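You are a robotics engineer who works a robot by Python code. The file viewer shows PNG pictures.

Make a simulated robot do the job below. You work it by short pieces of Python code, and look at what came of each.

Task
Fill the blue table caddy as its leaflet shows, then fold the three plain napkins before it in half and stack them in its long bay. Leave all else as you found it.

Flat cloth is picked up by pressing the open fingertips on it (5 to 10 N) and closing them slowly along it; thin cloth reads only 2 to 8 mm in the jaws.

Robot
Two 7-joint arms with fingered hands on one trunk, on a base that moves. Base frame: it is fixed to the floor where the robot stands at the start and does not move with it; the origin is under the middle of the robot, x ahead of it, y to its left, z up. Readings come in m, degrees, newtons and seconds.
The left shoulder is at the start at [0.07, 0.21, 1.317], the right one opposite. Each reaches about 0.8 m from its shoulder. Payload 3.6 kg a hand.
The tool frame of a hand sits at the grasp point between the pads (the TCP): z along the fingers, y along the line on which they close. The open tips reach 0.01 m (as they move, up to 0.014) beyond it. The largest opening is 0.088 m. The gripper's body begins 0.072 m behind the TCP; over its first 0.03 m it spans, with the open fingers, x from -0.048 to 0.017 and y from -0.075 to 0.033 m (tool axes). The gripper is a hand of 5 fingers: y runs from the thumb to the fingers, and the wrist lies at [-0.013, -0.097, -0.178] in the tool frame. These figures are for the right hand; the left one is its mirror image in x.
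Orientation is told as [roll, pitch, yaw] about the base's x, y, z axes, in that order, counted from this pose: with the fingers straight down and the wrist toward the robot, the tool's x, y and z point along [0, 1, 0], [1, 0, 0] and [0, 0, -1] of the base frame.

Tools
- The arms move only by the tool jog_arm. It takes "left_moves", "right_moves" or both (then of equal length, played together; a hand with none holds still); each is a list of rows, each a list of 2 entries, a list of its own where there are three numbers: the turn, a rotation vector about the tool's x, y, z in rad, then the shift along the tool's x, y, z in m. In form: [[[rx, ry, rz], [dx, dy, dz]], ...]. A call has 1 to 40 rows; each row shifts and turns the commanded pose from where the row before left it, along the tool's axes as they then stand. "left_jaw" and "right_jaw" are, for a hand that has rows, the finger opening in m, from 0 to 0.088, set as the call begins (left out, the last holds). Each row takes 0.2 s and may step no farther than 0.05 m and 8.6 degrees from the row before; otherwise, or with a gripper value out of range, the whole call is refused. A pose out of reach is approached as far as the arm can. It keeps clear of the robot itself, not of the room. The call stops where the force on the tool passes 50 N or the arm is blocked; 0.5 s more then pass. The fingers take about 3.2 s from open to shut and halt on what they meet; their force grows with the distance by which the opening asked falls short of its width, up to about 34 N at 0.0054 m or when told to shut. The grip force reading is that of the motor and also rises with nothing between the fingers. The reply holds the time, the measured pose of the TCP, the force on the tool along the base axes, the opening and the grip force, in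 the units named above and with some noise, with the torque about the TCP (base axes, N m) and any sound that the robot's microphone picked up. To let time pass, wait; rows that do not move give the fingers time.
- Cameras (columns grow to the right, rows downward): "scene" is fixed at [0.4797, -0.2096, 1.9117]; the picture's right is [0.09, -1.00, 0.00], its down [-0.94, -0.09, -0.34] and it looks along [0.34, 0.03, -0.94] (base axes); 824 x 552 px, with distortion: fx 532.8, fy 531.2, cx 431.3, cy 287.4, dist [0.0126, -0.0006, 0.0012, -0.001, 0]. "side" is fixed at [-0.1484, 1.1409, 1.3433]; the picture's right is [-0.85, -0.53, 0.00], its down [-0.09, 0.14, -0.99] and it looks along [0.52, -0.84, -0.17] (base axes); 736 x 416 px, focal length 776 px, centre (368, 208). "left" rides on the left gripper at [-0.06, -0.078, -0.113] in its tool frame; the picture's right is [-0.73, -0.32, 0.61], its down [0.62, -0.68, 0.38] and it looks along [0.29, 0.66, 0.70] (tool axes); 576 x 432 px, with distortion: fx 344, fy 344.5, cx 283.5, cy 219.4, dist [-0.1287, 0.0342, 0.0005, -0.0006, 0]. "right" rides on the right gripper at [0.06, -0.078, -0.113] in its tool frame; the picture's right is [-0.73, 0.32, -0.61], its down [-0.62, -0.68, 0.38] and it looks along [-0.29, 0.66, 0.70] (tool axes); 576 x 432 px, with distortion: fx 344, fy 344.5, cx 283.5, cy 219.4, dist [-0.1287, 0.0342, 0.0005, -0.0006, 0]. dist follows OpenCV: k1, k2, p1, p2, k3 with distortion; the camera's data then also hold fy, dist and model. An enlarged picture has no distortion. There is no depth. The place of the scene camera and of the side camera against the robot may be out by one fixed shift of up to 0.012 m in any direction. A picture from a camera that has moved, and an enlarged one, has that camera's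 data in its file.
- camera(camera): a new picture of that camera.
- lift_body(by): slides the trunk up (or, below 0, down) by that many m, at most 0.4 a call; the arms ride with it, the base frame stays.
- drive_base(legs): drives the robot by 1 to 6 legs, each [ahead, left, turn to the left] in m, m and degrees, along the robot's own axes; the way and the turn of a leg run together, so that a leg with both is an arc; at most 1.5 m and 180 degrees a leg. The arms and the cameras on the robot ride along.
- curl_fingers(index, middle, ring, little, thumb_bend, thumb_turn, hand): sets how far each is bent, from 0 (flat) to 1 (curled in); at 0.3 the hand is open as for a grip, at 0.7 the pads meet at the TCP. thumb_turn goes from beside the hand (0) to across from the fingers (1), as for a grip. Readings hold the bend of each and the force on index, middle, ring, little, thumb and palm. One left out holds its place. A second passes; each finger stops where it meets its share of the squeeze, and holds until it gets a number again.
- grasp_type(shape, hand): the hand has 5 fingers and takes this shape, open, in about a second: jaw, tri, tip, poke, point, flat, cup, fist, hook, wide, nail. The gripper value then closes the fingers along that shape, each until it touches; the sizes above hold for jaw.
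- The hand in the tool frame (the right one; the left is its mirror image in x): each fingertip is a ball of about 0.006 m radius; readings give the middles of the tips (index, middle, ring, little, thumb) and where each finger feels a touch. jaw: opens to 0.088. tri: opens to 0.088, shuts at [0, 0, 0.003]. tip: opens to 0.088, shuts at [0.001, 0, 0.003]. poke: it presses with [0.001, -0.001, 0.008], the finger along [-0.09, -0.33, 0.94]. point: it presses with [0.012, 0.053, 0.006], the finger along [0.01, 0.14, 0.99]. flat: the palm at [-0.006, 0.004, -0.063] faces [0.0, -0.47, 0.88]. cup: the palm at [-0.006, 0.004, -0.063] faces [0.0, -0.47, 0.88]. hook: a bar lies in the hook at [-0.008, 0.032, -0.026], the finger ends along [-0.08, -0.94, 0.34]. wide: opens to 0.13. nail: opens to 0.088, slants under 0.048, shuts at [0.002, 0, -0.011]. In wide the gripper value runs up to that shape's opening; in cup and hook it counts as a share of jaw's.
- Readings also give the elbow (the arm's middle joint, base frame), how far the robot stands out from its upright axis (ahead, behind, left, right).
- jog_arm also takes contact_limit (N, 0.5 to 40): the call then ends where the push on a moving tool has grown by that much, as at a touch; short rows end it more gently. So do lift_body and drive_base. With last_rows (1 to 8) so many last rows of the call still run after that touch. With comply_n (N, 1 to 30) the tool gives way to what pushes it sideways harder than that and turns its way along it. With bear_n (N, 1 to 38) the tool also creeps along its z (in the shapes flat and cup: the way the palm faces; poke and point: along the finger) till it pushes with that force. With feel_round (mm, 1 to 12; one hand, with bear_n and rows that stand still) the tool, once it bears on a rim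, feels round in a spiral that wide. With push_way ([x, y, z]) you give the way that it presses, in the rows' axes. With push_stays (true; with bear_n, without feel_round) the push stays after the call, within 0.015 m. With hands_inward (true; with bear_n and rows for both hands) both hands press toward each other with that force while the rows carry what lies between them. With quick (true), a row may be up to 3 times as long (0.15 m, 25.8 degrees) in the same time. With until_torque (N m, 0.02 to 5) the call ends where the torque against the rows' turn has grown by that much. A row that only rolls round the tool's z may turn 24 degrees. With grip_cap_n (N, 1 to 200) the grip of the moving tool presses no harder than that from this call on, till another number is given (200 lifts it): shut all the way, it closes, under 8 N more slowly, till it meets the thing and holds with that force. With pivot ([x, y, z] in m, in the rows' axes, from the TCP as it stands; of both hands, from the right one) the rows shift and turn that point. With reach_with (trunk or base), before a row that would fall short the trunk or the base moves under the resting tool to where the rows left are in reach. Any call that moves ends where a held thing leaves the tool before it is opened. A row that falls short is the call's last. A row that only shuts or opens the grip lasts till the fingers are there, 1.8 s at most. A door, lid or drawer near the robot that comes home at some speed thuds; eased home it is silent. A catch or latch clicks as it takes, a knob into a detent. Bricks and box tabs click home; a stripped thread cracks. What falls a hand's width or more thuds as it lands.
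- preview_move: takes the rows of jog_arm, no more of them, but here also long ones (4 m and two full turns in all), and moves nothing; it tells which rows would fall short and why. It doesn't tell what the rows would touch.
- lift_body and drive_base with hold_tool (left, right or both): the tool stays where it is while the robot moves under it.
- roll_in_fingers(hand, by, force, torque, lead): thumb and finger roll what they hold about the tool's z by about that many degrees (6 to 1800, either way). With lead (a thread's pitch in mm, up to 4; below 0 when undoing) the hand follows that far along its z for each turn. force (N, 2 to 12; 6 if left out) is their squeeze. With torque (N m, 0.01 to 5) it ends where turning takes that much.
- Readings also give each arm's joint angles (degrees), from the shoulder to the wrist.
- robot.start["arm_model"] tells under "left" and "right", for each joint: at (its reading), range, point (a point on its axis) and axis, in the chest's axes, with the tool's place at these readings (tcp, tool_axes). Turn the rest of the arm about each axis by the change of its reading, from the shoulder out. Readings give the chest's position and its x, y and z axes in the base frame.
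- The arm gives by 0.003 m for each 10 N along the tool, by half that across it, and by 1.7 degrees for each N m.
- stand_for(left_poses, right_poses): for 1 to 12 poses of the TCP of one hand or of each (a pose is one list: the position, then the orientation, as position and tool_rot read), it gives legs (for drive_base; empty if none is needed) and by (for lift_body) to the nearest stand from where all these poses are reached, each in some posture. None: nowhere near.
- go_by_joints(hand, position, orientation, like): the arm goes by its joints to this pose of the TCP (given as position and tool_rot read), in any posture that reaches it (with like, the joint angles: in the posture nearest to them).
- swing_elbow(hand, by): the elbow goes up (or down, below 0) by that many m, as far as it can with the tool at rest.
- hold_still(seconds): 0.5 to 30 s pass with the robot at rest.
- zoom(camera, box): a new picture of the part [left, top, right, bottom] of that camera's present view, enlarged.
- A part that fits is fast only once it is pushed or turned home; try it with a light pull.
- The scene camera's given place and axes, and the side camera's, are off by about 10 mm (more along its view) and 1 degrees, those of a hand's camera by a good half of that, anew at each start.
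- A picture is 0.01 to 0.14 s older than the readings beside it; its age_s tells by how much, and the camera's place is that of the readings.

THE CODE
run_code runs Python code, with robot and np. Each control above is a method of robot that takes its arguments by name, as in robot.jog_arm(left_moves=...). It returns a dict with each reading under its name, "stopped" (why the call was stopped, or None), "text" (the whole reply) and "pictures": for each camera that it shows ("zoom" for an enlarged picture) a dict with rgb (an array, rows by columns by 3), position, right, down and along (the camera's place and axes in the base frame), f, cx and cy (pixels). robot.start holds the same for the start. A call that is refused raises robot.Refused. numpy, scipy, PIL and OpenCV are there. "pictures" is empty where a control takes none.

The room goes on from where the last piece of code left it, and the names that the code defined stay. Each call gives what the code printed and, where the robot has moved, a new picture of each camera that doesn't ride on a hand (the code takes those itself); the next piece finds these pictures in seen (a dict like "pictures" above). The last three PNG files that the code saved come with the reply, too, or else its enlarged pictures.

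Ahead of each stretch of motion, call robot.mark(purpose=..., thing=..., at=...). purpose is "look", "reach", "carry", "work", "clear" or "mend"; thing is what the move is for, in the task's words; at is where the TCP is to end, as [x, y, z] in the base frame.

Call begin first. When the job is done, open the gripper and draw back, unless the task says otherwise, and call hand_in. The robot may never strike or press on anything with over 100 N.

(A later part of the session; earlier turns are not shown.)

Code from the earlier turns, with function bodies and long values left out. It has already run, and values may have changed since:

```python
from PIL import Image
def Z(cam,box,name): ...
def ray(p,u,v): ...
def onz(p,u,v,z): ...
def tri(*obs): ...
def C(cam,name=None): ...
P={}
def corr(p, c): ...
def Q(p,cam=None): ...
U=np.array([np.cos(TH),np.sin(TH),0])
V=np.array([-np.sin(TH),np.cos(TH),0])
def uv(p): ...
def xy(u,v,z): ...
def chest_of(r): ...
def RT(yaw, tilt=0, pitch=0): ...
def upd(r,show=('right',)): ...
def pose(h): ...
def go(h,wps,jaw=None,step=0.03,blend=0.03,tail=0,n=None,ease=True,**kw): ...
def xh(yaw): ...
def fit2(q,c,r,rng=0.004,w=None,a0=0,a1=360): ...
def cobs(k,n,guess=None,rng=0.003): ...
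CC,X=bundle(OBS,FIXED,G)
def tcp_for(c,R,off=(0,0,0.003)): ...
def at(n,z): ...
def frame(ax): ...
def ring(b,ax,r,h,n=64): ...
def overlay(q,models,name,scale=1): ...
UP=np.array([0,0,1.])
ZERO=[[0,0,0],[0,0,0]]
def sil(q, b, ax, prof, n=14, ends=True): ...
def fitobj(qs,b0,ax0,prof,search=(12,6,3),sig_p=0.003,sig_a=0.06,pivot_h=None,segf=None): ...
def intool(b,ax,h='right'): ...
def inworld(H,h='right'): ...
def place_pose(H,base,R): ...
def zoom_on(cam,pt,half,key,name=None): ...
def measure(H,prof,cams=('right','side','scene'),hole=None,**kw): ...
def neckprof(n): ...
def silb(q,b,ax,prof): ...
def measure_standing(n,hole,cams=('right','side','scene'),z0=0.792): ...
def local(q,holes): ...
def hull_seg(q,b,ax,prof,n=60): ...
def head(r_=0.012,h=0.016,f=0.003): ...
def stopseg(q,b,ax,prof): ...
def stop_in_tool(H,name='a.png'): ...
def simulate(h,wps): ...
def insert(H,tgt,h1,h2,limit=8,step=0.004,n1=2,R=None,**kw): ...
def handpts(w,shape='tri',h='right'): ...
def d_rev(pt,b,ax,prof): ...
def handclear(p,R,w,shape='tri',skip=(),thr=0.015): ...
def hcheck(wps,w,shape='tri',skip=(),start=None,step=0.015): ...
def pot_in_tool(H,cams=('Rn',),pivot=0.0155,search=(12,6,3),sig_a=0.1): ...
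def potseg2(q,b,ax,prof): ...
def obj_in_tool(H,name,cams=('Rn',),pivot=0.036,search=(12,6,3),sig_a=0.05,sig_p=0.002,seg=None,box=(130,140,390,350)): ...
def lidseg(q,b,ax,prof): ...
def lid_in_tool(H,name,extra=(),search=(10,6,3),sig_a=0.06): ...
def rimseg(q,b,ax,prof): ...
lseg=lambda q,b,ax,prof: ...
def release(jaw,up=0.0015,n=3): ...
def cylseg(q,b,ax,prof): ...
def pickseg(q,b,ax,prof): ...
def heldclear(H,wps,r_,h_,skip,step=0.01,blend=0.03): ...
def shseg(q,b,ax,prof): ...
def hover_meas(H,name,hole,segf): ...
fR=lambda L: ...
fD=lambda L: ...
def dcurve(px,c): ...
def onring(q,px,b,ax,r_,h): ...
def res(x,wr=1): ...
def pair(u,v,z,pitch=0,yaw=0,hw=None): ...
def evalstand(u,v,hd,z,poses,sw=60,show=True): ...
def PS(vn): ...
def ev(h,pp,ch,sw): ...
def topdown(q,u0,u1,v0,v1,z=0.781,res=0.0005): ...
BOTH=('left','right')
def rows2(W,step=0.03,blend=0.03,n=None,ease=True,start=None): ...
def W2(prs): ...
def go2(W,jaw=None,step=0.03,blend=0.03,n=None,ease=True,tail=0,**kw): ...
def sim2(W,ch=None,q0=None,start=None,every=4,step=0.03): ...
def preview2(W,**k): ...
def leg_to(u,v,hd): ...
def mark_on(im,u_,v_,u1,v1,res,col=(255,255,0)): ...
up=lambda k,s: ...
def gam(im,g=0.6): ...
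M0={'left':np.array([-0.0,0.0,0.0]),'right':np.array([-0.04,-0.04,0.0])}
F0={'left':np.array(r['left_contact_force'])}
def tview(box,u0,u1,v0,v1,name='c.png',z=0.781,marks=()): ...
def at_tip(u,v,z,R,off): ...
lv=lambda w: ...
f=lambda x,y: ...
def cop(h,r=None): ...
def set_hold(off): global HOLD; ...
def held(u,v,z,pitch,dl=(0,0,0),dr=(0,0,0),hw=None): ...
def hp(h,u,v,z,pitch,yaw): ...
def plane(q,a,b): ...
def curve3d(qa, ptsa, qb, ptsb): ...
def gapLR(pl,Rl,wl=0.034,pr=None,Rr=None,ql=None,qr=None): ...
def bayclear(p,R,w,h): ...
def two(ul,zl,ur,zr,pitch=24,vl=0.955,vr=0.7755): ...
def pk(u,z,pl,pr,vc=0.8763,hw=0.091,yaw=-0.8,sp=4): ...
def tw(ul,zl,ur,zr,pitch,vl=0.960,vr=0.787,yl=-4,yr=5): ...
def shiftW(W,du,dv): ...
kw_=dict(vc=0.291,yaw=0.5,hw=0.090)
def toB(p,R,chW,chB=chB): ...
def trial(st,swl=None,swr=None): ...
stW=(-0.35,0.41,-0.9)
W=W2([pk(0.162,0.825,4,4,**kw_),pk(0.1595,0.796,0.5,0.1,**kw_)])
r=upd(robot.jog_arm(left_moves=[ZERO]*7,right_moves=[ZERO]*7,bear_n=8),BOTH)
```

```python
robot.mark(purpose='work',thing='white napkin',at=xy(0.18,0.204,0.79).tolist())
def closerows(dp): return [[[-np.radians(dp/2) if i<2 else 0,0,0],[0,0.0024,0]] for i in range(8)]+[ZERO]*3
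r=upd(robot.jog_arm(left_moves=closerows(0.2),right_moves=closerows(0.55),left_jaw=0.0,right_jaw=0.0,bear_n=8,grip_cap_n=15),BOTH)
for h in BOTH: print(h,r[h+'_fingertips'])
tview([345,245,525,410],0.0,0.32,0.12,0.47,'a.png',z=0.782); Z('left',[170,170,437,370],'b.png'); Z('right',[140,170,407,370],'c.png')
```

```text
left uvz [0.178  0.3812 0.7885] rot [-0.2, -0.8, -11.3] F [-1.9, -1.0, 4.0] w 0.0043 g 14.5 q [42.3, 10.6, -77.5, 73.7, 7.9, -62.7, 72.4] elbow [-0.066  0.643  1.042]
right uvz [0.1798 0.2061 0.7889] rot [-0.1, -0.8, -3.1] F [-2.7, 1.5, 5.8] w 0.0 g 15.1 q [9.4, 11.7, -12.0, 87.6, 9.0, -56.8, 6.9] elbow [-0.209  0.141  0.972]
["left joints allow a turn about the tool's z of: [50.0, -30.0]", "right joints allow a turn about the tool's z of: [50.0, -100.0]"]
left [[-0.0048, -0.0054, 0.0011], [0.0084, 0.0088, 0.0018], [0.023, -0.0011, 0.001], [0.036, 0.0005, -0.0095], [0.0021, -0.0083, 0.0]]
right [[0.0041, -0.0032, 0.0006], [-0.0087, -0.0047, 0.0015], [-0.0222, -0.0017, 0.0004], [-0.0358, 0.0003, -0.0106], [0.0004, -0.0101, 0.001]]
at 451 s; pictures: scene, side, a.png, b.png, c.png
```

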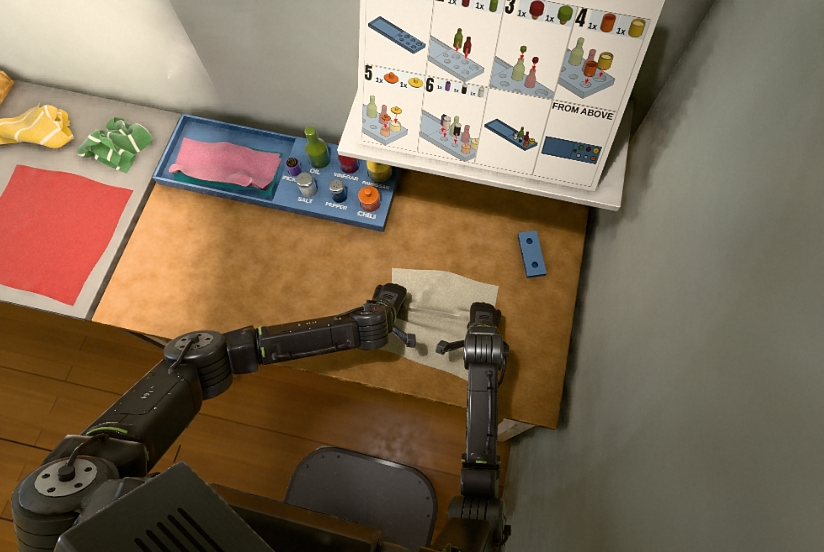

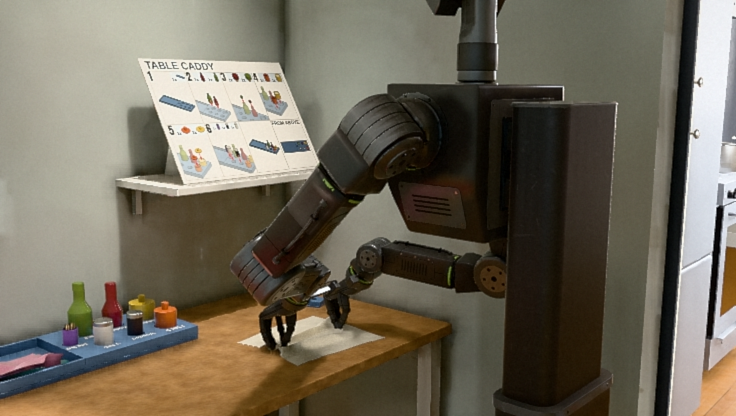

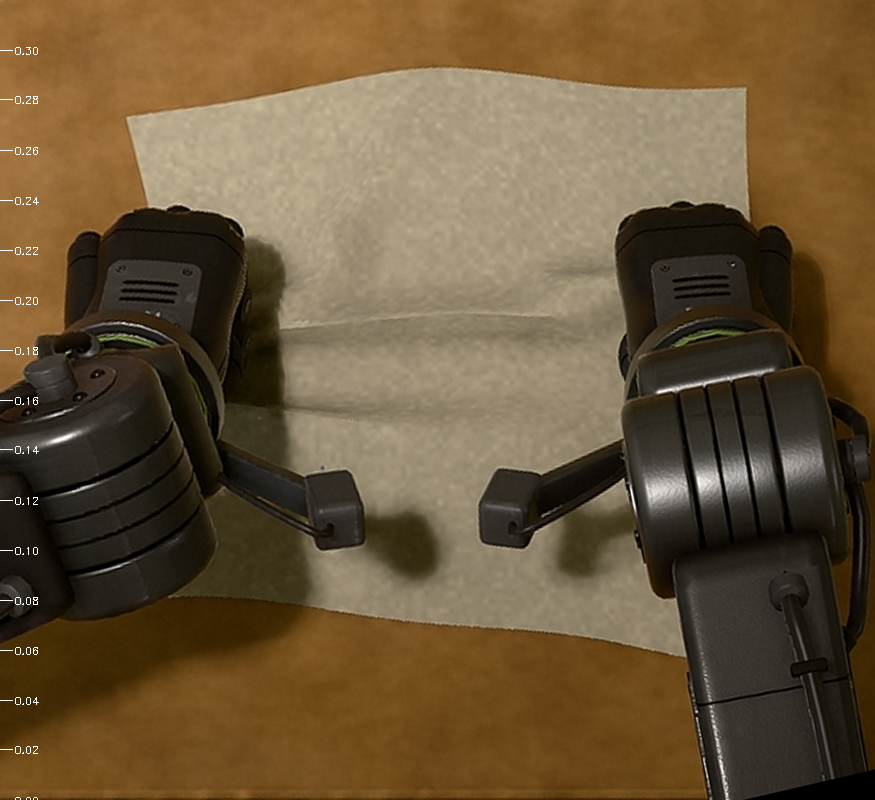

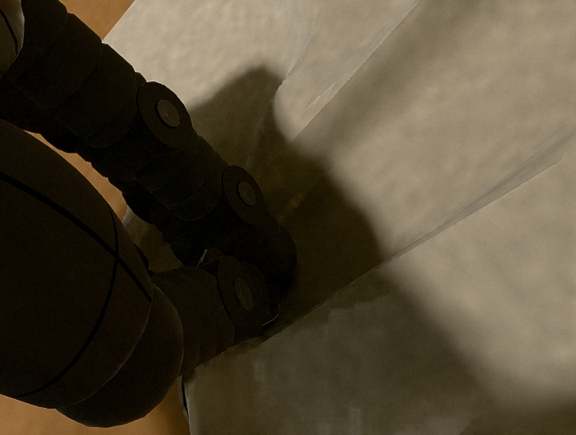

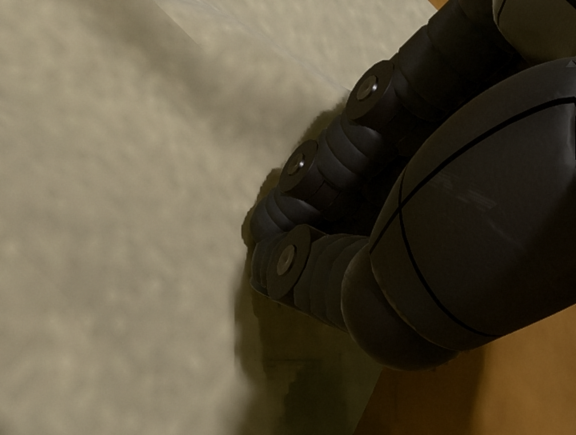

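```python
def ZG(cam,box,name,g=0.55,key=None):
    p=robot.zoom(camera=cam,box=box)['pictures']['zoom']; im=p['rgb'].astype(float)/255
    Image.fromarray((np.clip(im**g,0,1)*255).astype(np.uint8)).save(name)
    if key: P[key]=p
    return p
ZG('side',[235,300,365,373],'a.png',0.6,'D7'); ZG('left',[200,200,413,360],'b.png',0.45,'L7'); ZG('right',[170,190,383,350],'c.png',0.45,'R7')
```

```text
at 451 s; pictures: a.png, b.png, c.png
```

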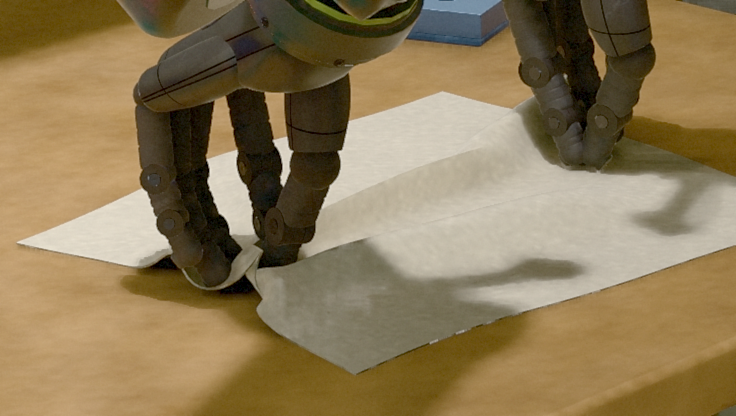

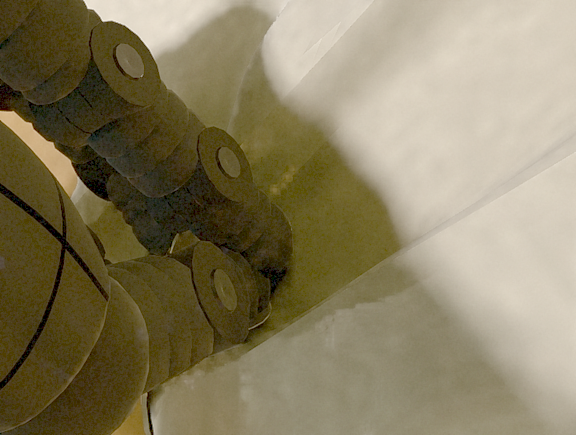

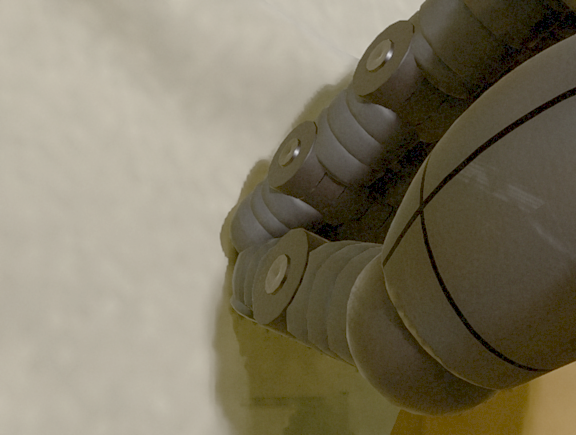

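```python
ZG('side',[255,330,305,358],'a.png',0.55,'D8'); ZG('side',[310,305,360,333],'b.png',0.6,'D9'); ZG('scene',[395,290,485,350],'c.png',0.8,'S9')
D_=Q('D7')
for n,px in [('FL',(18,243)),('NL',(356,373)),('FR',(443,92))]: print(n,uv(onz(D_,*px,0.782)))
```

```text
FL [0.2714 0.4204 0.782 ]
NL [0.0785 0.4328 0.782 ]
FR [0.2823 0.174  0.782 ]
at 451 s; pictures: a.png, b.png, c.png
```

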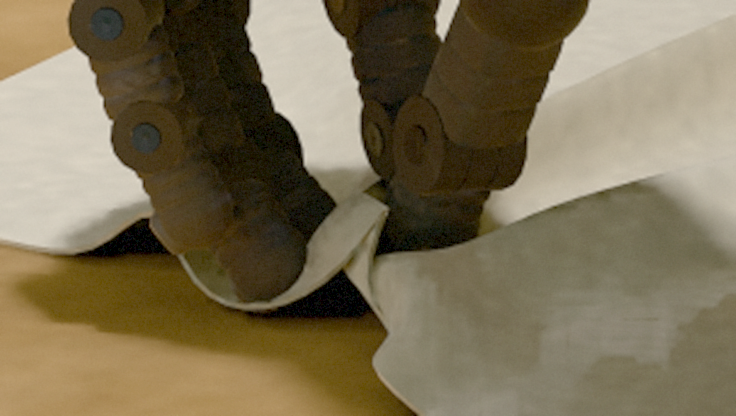

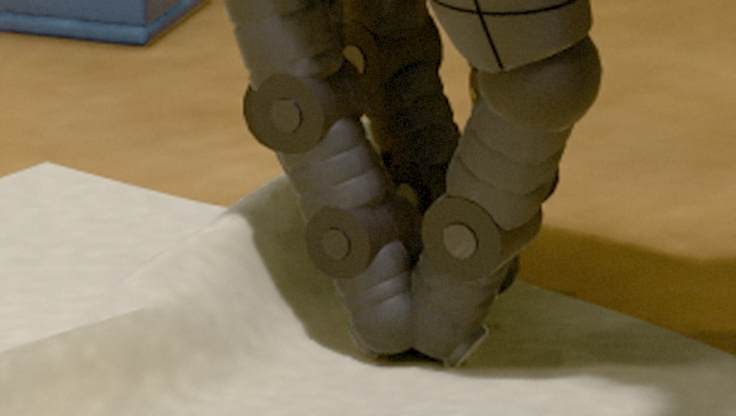

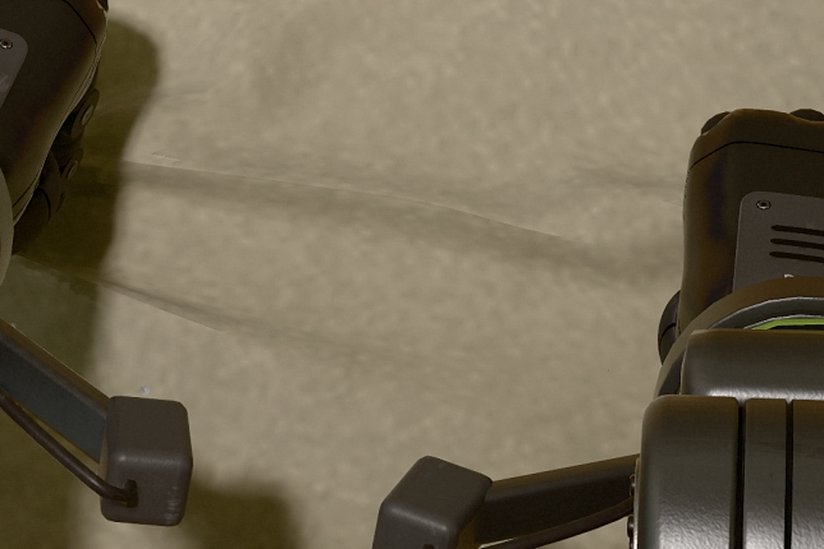

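```python
robot.mark(purpose='mend',thing='white napkin',at=xy(0.18,0.204,0.79).tolist())
p,R=pose('right')
r=go('right',[(xy(0.180,0.206,0.812),R),(xy(0.186,0.205,0.818),R)],jaw=0.040,step=0.012,blend=0.008,tail=2)
tview([345,245,525,410],0.0,0.32,0.12,0.47,'a.png',z=0.782); ZG('side',[290,305,390,361],'b.png',0.7,'D8'); ZG('right',[60,100,460,400],'c.png',0.6,'R8')
```

```text
right uvz [0.1867 0.2038 0.8158] rot [-0.1, -0.8, -3.2] F [0.4, -0.1, 0.5] w 0.0398 g 0.0 q [10.7, 12.4, -11.6, 91.4, 9.8, -61.6, 7.0] elbow [-0.202  0.136  0.974]
["right joints allow a turn about the tool's z of: [50.0, -110.0]"]
  err mm [ 0.7 -1.2 -2.2] deg 0.1 sw 18 shelf (np.float64(0.222), 'wrist') chest z 1.2646
at 453 s; pictures: scene, side, a.png, b.png, c.png
```

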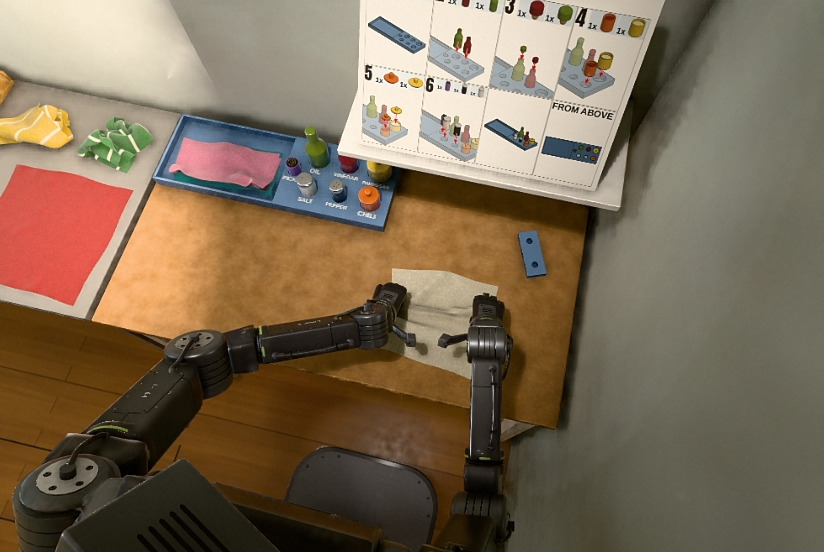

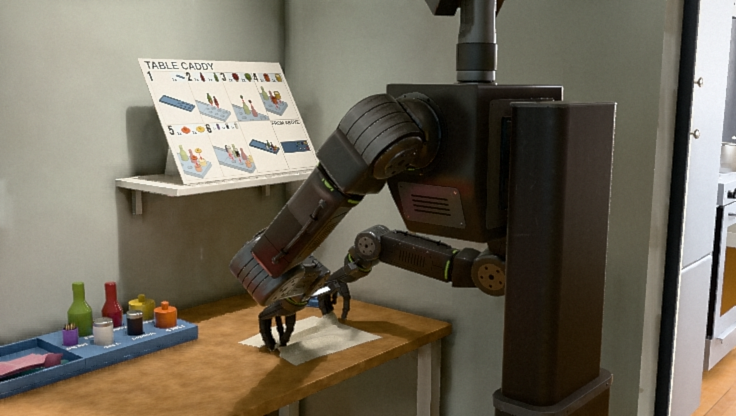

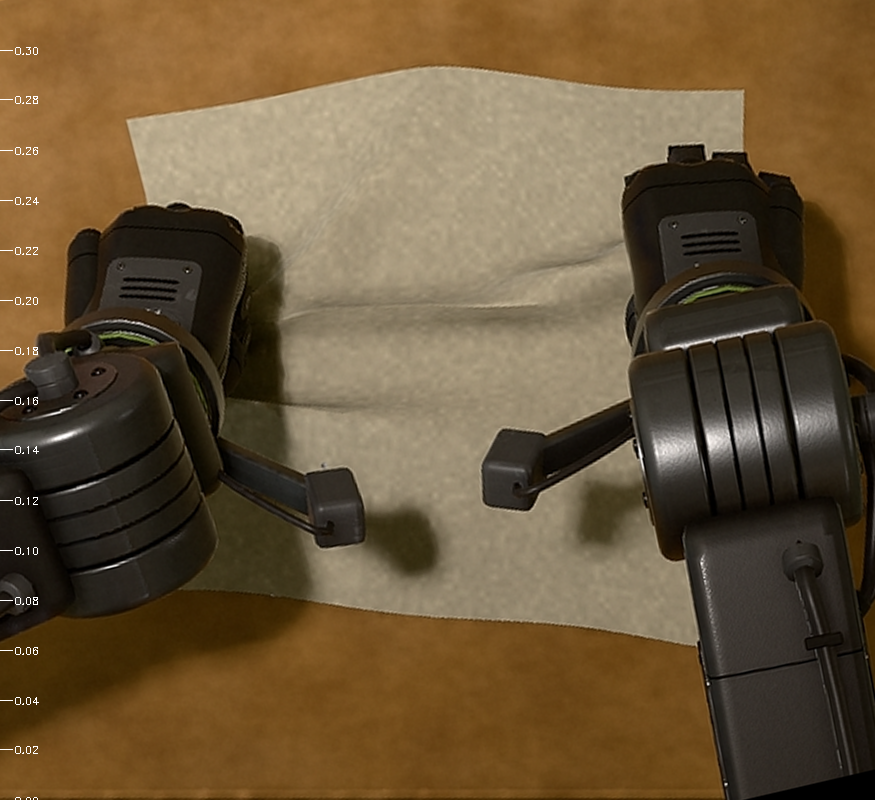

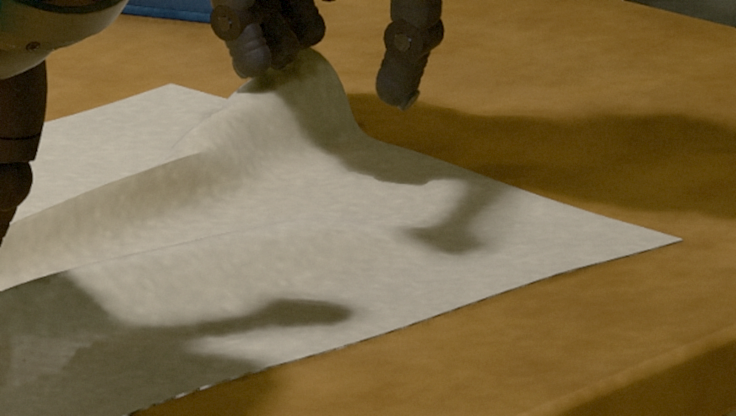

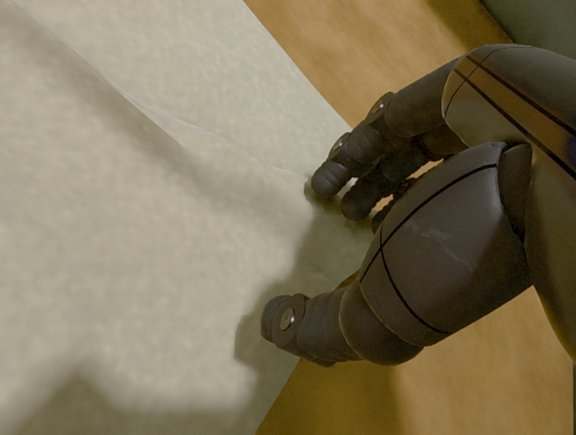

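```python
dz=[0.001,0.001,0.002,0.003,0.005,0.006,0.005,0.003]
R_l=pose('left')[1]
r=upd(robot.jog_arm(left_moves=[[[0,0,0],(R_l.T@(UP*d)).tolist()] for d in dz]),('left',)); print(r['left_fingertips'])
tview([345,245,525,410],0.0,0.32,0.12,0.47,'a.png',z=0.782); ZG('side',[235,305,345,367],'b.png',0.6,'D8'); ZG('left',[170,130,503,380],'c.png',0.5,'L8')
```

```text
left uvz [0.1784 0.3825 0.8115] rot [-0.1, -0.8, -11.2] F [0.2, 0.1, -0.7] w 0.0022 g 14.6 q [43.1, 12.3, -76.4, 79.0, 9.1, -66.8, 71.3] elbow [-0.063  0.653  1.046]
["left joints allow a turn about the tool's z of: [60.0, -20.0]"]
[[-0.0048, -0.0054, 0.0011], [0.0095, 0.0074, 0.0015], [0.023, -0.0011, 0.001], [0.036, 0.0005, -0.0095], [0.0029, -0.0053, -0.0011]]
at 455 s; pictures: scene, side, a.png, b.png, c.png
```

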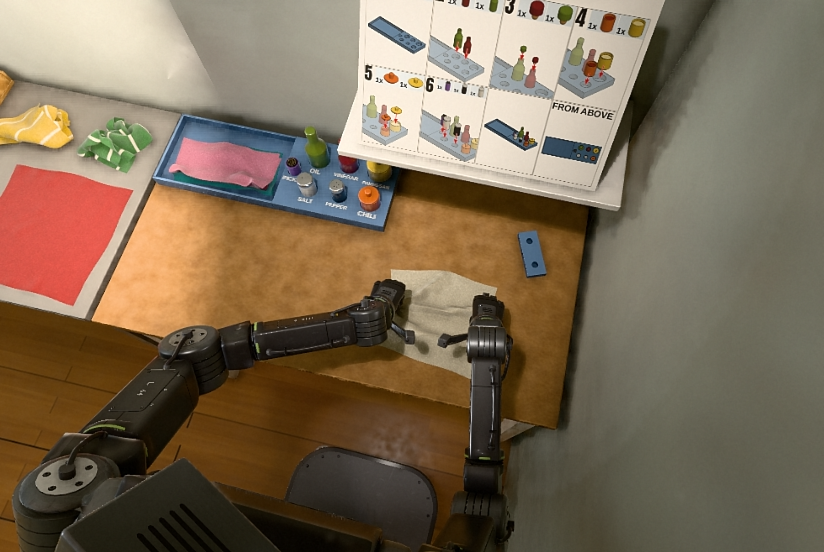

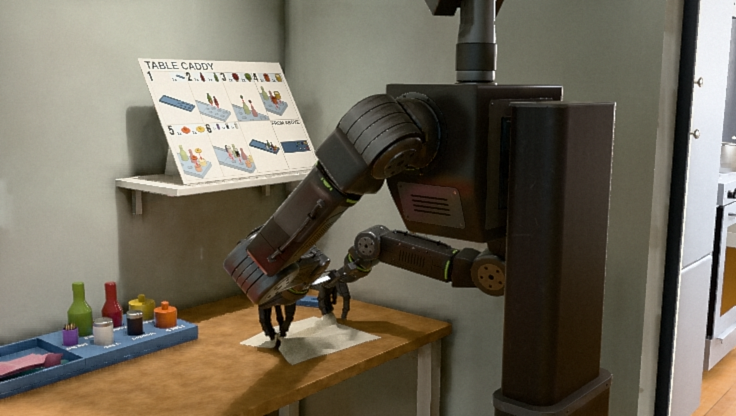

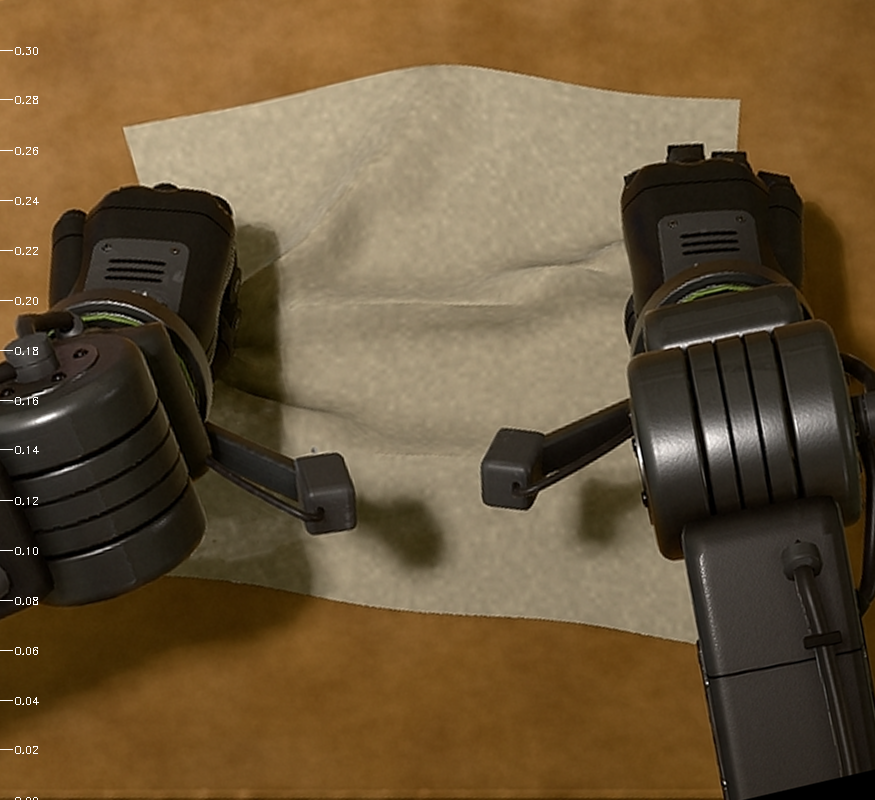

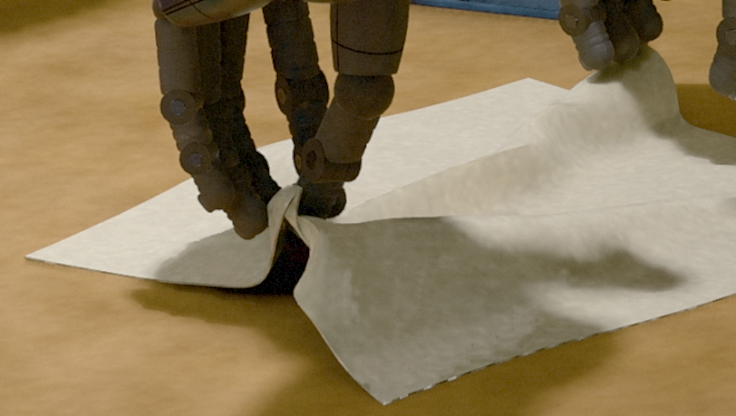

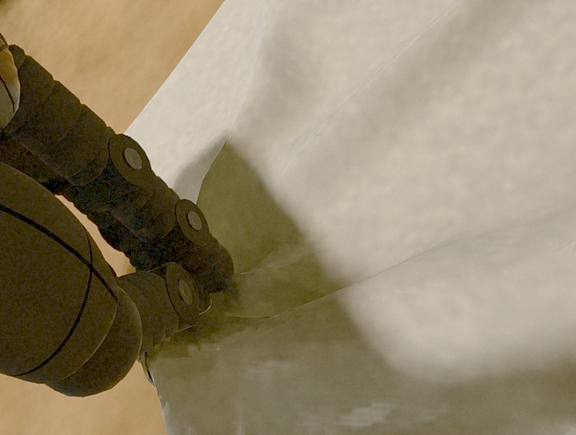

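```python
ZG('side',[262,326,302,349],'a.png',0.5,'D9')
D_=Q('D8')
def onv(q,px,v):
    o,d=ray(q,*px); t=(v-uv(o)[1])/(d@V); return o+t*d
far=[onz(D_,25,257,0.782),onz(D_,245,289,0.783)]; near=[onz(D_,384,404,0.782),onz(D_,340,355,0.783),onz(D_,296,295,0.785)]
print([uv(a) for a in far],[uv(a) for a in near])
for v_ in (0.405,0.412,0.418): print(v_,[uv(onv(D_,px,v_)).round(3).tolist() for px in [(268,275),(272,215),(290,190),(297,225),(310,250),(294,292)]])
```

```text
[array([0.2673, 0.4223, 0.782 ]), array([0.1903, 0.3985, 0.783 ])] [array([0.0881, 0.4387, 0.782 ]), array([0.1255, 0.4202, 0.783 ]), array([0.1701, 0.3956, 0.785 ])]
0.405 [[0.173, 0.405, 0.793], [0.171, 0.405, 0.813], [0.163, 0.405, 0.823], [0.16, 0.405, 0.813], [0.154, 0.405, 0.806], [0.161, 0.405, 0.791]]
0.412 [[0.166, 0.412, 0.797], [0.163, 0.412, 0.817], [0.155, 0.412, 0.827], [0.152, 0.412, 0.816], [0.147, 0.412, 0.809], [0.154, 0.412, 0.794]]
0.418 [[0.159, 0.418, 0.8], [0.157, 0.418, 0.82], [0.149, 0.418, 0.83], [0.146, 0.418, 0.819], [0.141, 0.418, 0.812], [0.148, 0.418, 0.797]]
at 455 s; pictures: a.png
```

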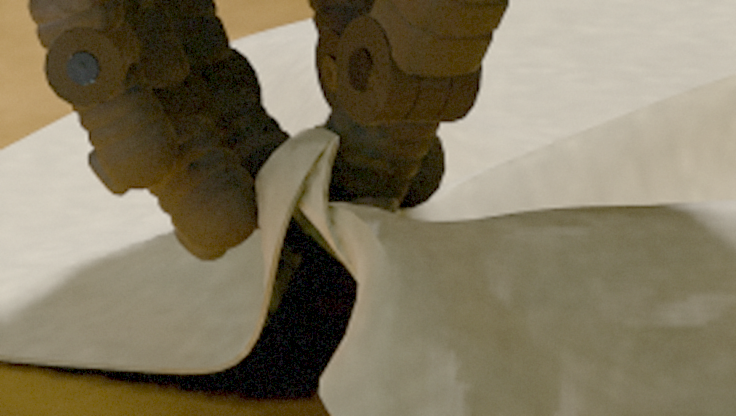

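```python
print('block',[uv(onz(Q('S0') if 'S0' in P else corr(C('scene'),CC['scene']),*px,0.79)).round(3) for px in [(517,232),(537,231),(546,274),(525,276)]])
Rs=RT(4,0,5.5)
wps=[(xy(0.205,0.204,0.826),RT(4,0,2)),(xy(0.268,0.204,0.822),Rs),(xy(0.280,0.204,0.7975),Rs)]
r=go('right',wps,step=0.02,blend=0.02)
p,R=pose('right'); d=R.T@(U*0.0046)
r=upd(robot.jog_arm(right_moves=[ZERO]*4+[[[0,0,0],d.tolist()]]*6,bear_n=4),('right',))
tview([345,245,525,410],0.0,0.32,0.12,0.47,'a.png',z=0.782); ZG('side',[235,295,395,385],'b.png',0.7,'D8')
```

```text
block [array([0.425, 0.155, 0.79 ]), array([0.438, 0.109, 0.79 ]), array([0.335, 0.072, 0.79 ]), array([0.319, 0.118, 0.79 ])]
right uvz [0.2799 0.2037 0.7969] rot [-0.1, -5.4, -3.6] F [0.1, 0.0, 0.4] w 0.0398 g 0.0 q [27.7, 12.3, -20.1, 63.2, 13.2, -44.5, 9.6] elbow [-0.121  0.139  1.011]
["right joints allow a turn about the tool's z of: [80.0, -60.0]"]
  err mm [-0.1 -0.3 -0.6] deg 0.2 sw 24 shelf (np.float64(0.168), 'wrist') chest z 1.2652
right uvz [0.308  0.2044 0.7932] rot [-0.1, -5.4, -3.6] F [-0.1, 0.3, 0.4] w 0.0382 g 0.1 q [34.7, 9.8, -20.8, 50.7, 14.9, -39.6, 6.8] elbow [-0.09   0.153  1.031]
["right joints allow a turn about the tool's z of: [60.0, -30.0]"]
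at 460 s; pictures: scene, side, a.png, b.png
```

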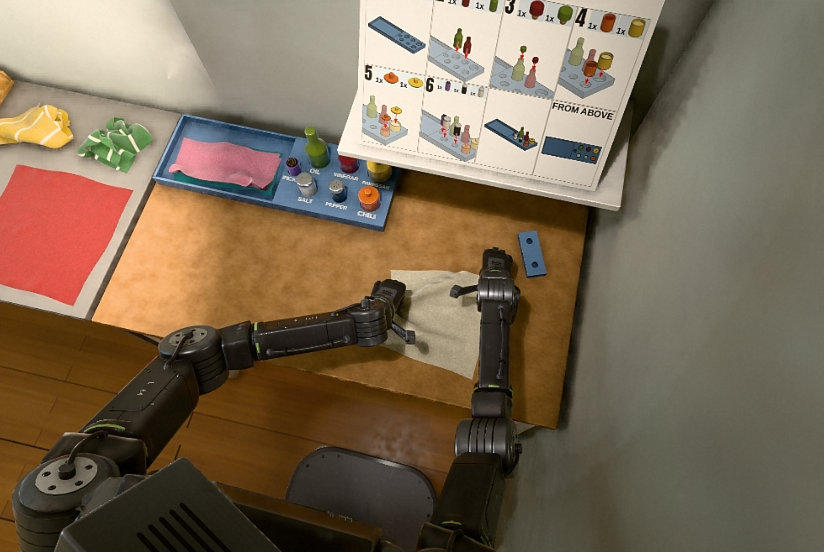

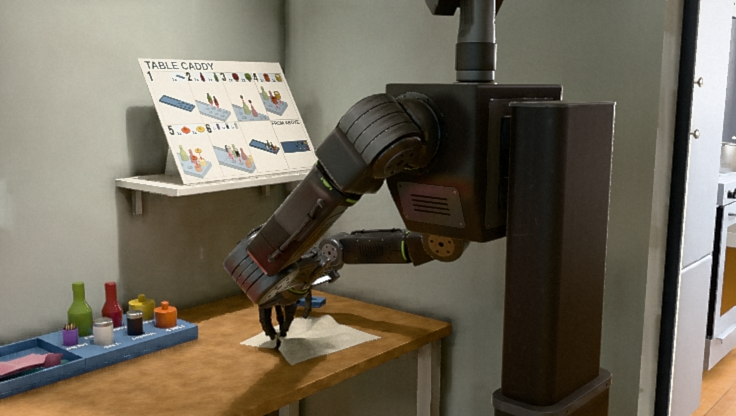

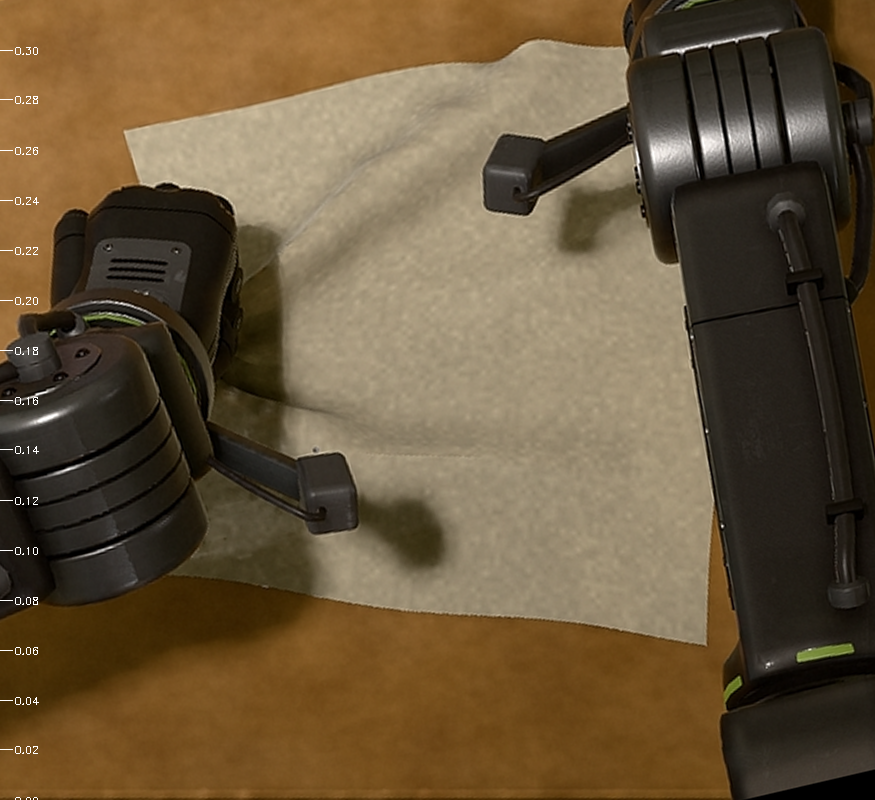

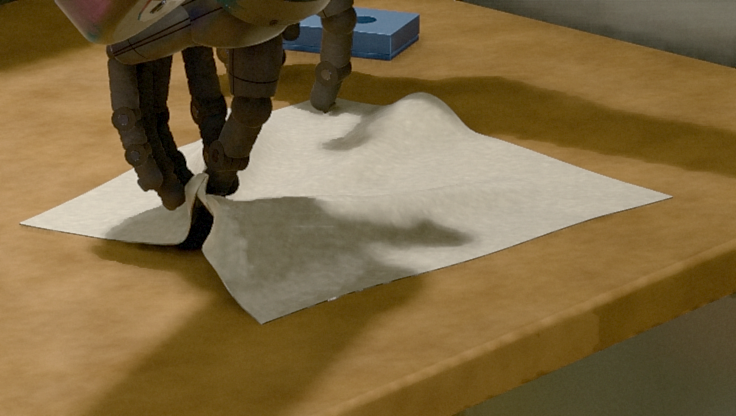

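```python
D_=Q('D8')
for n,px in [('FR',(313,99)),('NR',(673,196)),('foot near',(478,133)),('foot far',(385,106))]: print(n,uv(onz(D_,*px,0.782)))
r=go('right',[(xy(0.300,0.205,0.812),Rs),(xy(0.25,0.208,0.826),RT(4,0,3)),(xy(0.19,0.214,0.826),RT(4,0,0.2))],step=0.02,blend=0.015)
tview([345,245,525,410],0.0,0.32,0.12,0.47,'a.png',z=0.782); ZG('side',[290,300,390,356],'b.png',0.7,'D8'); ZG('right',[0,0,576,432],'c.png',0.7,'R8')
```

```text
FR [0.299 0.192 0.782]
NR [0.0609 0.1885 0.782 ]
foot near [0.1963 0.1776 0.782 ]
foot far [0.2626 0.1759 0.782 ]
right uvz [0.1899 0.2137 0.8255] rot [0.3, -0.3, -3.9] F [0.6, 0.1, 0.5] w 0.039 g 0.0 q [13.4, 17.0, -18.6, 92.1, 11.2, -63.0, 15.4] elbow [-0.19   0.116  0.984]
["right joints allow a turn about the tool's z of: [50.0, -110.0]"]
  err mm [-0.1 -0.3 -0.5] deg 0.4 sw 25 shelf (np.float64(0.213), 'wrist') chest z 1.2652
at 462 s; pictures: scene, side, a.png, b.png, c.png
```

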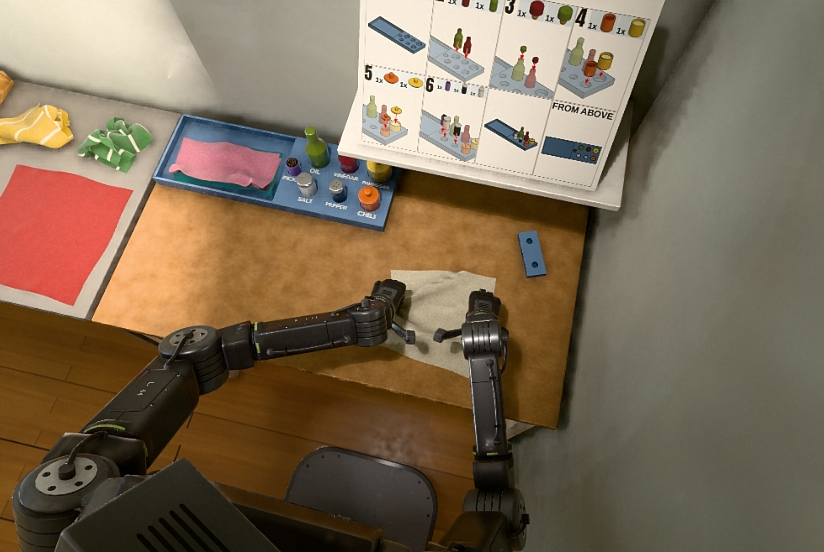

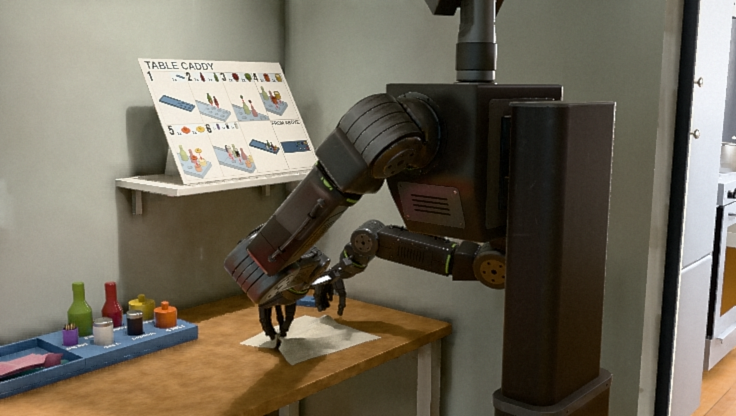

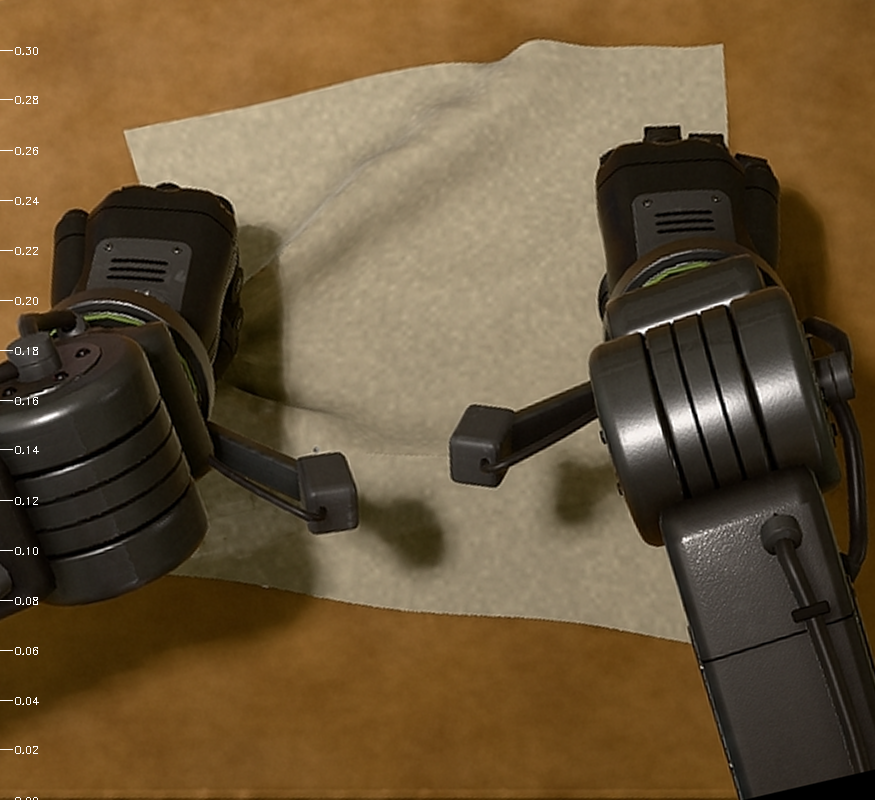

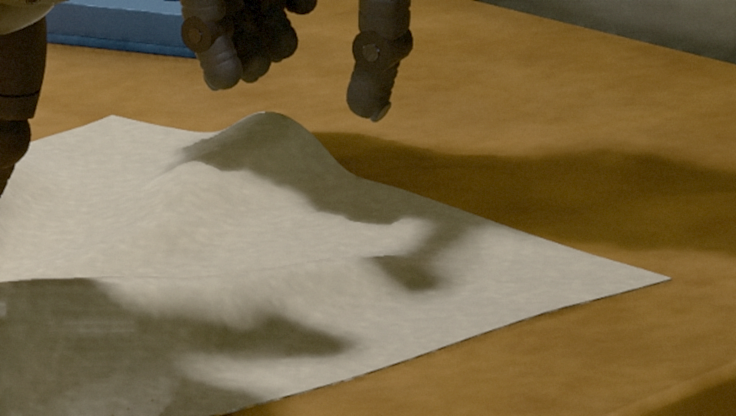

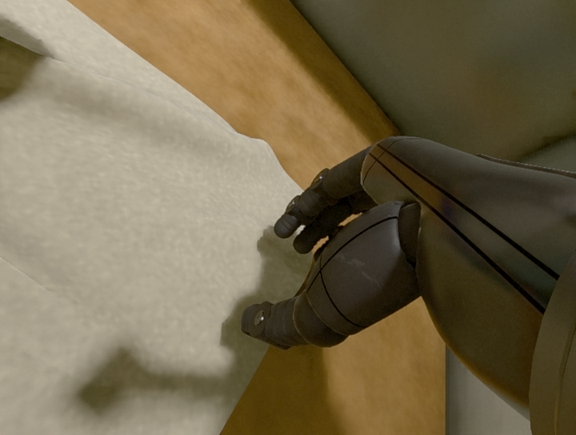

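```python
Rp=RT(6,0,0.2)
r=go('right',[(xy(0.185,0.212,0.797),Rp)],step=0.011,tail=2)
F0['right']=np.array(r['right_contact_force']); M0['right']=np.array(r['right_moment'])
r=upd(robot.jog_arm(right_moves=[ZERO]*8,bear_n=8),('right',)); cop('right')
p,R=pose('right'); print([np.round(uv(p+R@np.array(t)),4).tolist() for t in r['right_fingertips']])
tview([345,245,525,410],0.0,0.32,0.12,0.47,'a.png',z=0.782); ZG('side',[290,300,390,356],'b.png',0.7,'D8')
```

```text
right uvz [0.1852 0.2126 0.7972] rot [0.0, -0.1, -1.8] F [0.2, 0.0, 0.8] w 0.039 g 0.1 q [12.4, 17.3, -19.5, 87.9, 12.3, -57.7, 13.1] elbow [-0.195  0.115  0.982]
["right joints allow a turn about the tool's z of: [60.0, -100.0]"]
  err mm [0.2 0.6 0.2] deg 0.1 sw 26 shelf (np.float64(0.229), 'wrist') chest z 1.2652
right uvz [0.1858 0.2124 0.7901] rot [0.0, -0.2, -1.8] F [-0.1, -1.1, 8.7] w 0.0403 g 0.1 q [12.6, 17.0, -19.7, 86.1, 12.2, -56.1, 12.8] elbow [-0.194  0.116  0.982]
["right joints allow a turn about the tool's z of: [50.0, -100.0]"]
right F tool [-1.1 -0.2 -7.9] M tool [ 0.    0.   -0.03] cop y mm raw 0 no-side-force -4
[[0.2118, 0.22, 0.7862], [0.2129, 0.2065, 0.7874], [0.2142, 0.1919, 0.7902], [0.218, 0.1796, 0.8001], [0.1595, 0.2099, 0.7864]]
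at 466 s; pictures: scene, side, a.png, b.png
```

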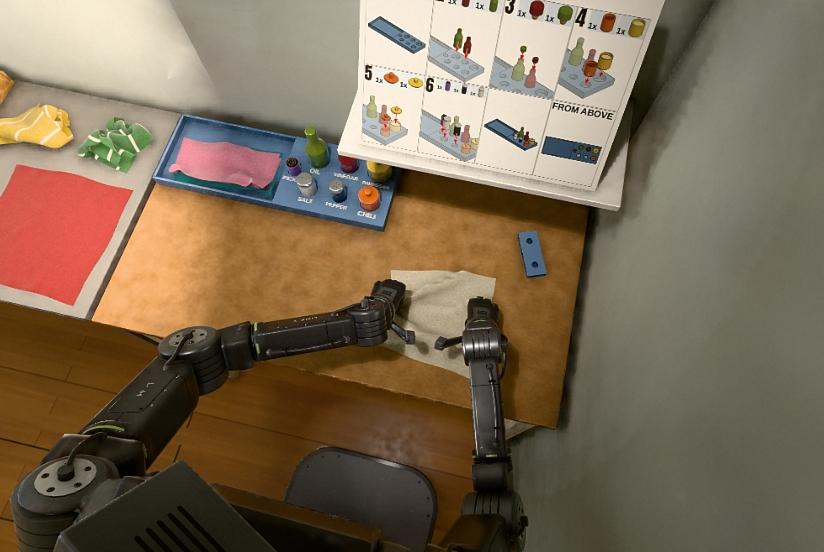

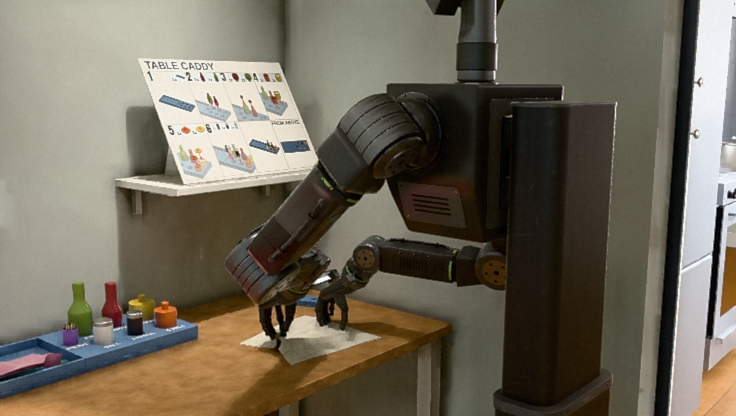

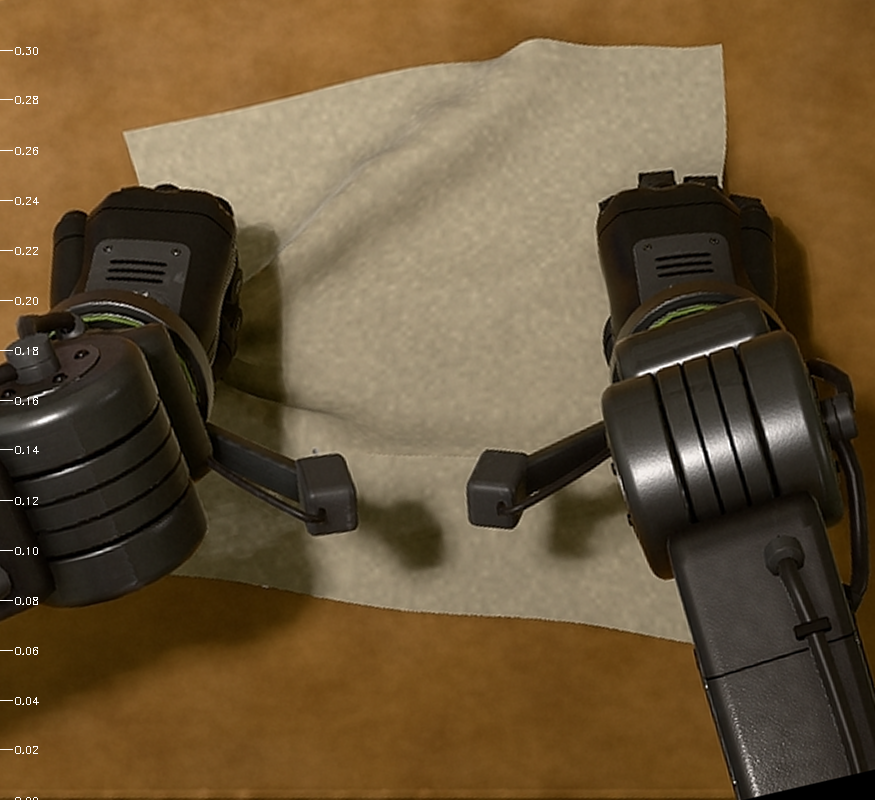

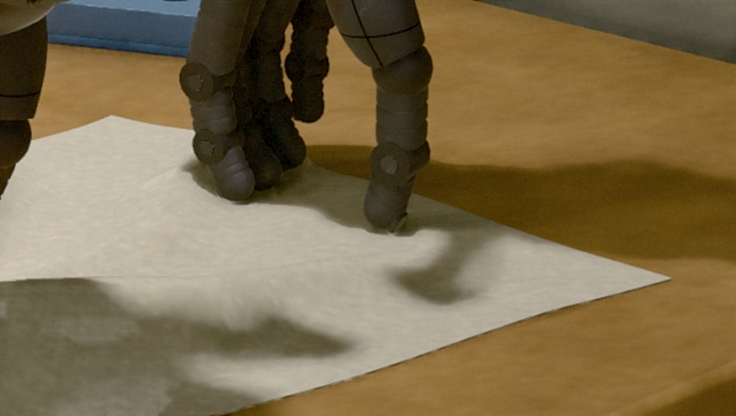

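```python
robot.mark(purpose='work',thing='white napkin',at=xy(0.205,0.214,0.79).tolist())
rows=[[[np.radians(0.08) if i<2 else 0,0,0],[0,0.0028,0]] for i in range(5)]+[ZERO]
r=upd(robot.jog_arm(right_moves=rows,right_jaw=0.014,bear_n=8,grip_cap_n=20),('right',)); print(r['right_fingertips']); cop('right')
tview([345,245,525,410],0.0,0.32,0.12,0.47,'a.png',z=0.782); ZG('side',[300,305,360,339],'b.png',0.7,'D8'); ZG('right',[140,160,407,360],'c.png',0.55,'R8')
```

```text
right uvz [0.1996 0.2138 0.7888] rot [-0.1, -0.1, -1.7] F [-1.3, 0.2, 9.2] w 0.0118 g 2.5 q [15.4, 16.0, -20.1, 82.2, 12.6, -55.3, 12.0] elbow [-0.181  0.121  0.986]
["right joints allow a turn about the tool's z of: [60.0, -90.0]"]
[[0.0049, 0.0063, 0.0018], [-0.0091, 0.0105, 0.0023], [-0.0228, 0.0059, 0.0003], [-0.0346, 0.0069, -0.0098], [0.0012, -0.0061, 0.0005]]
right F tool [ 0.1 -1.5 -8.4] M tool [-0.04  -0.009  0.03 ] cop y mm raw 6 no-side-force -20
at 468 s; pictures: scene, side, a.png, b.png, c.png
```

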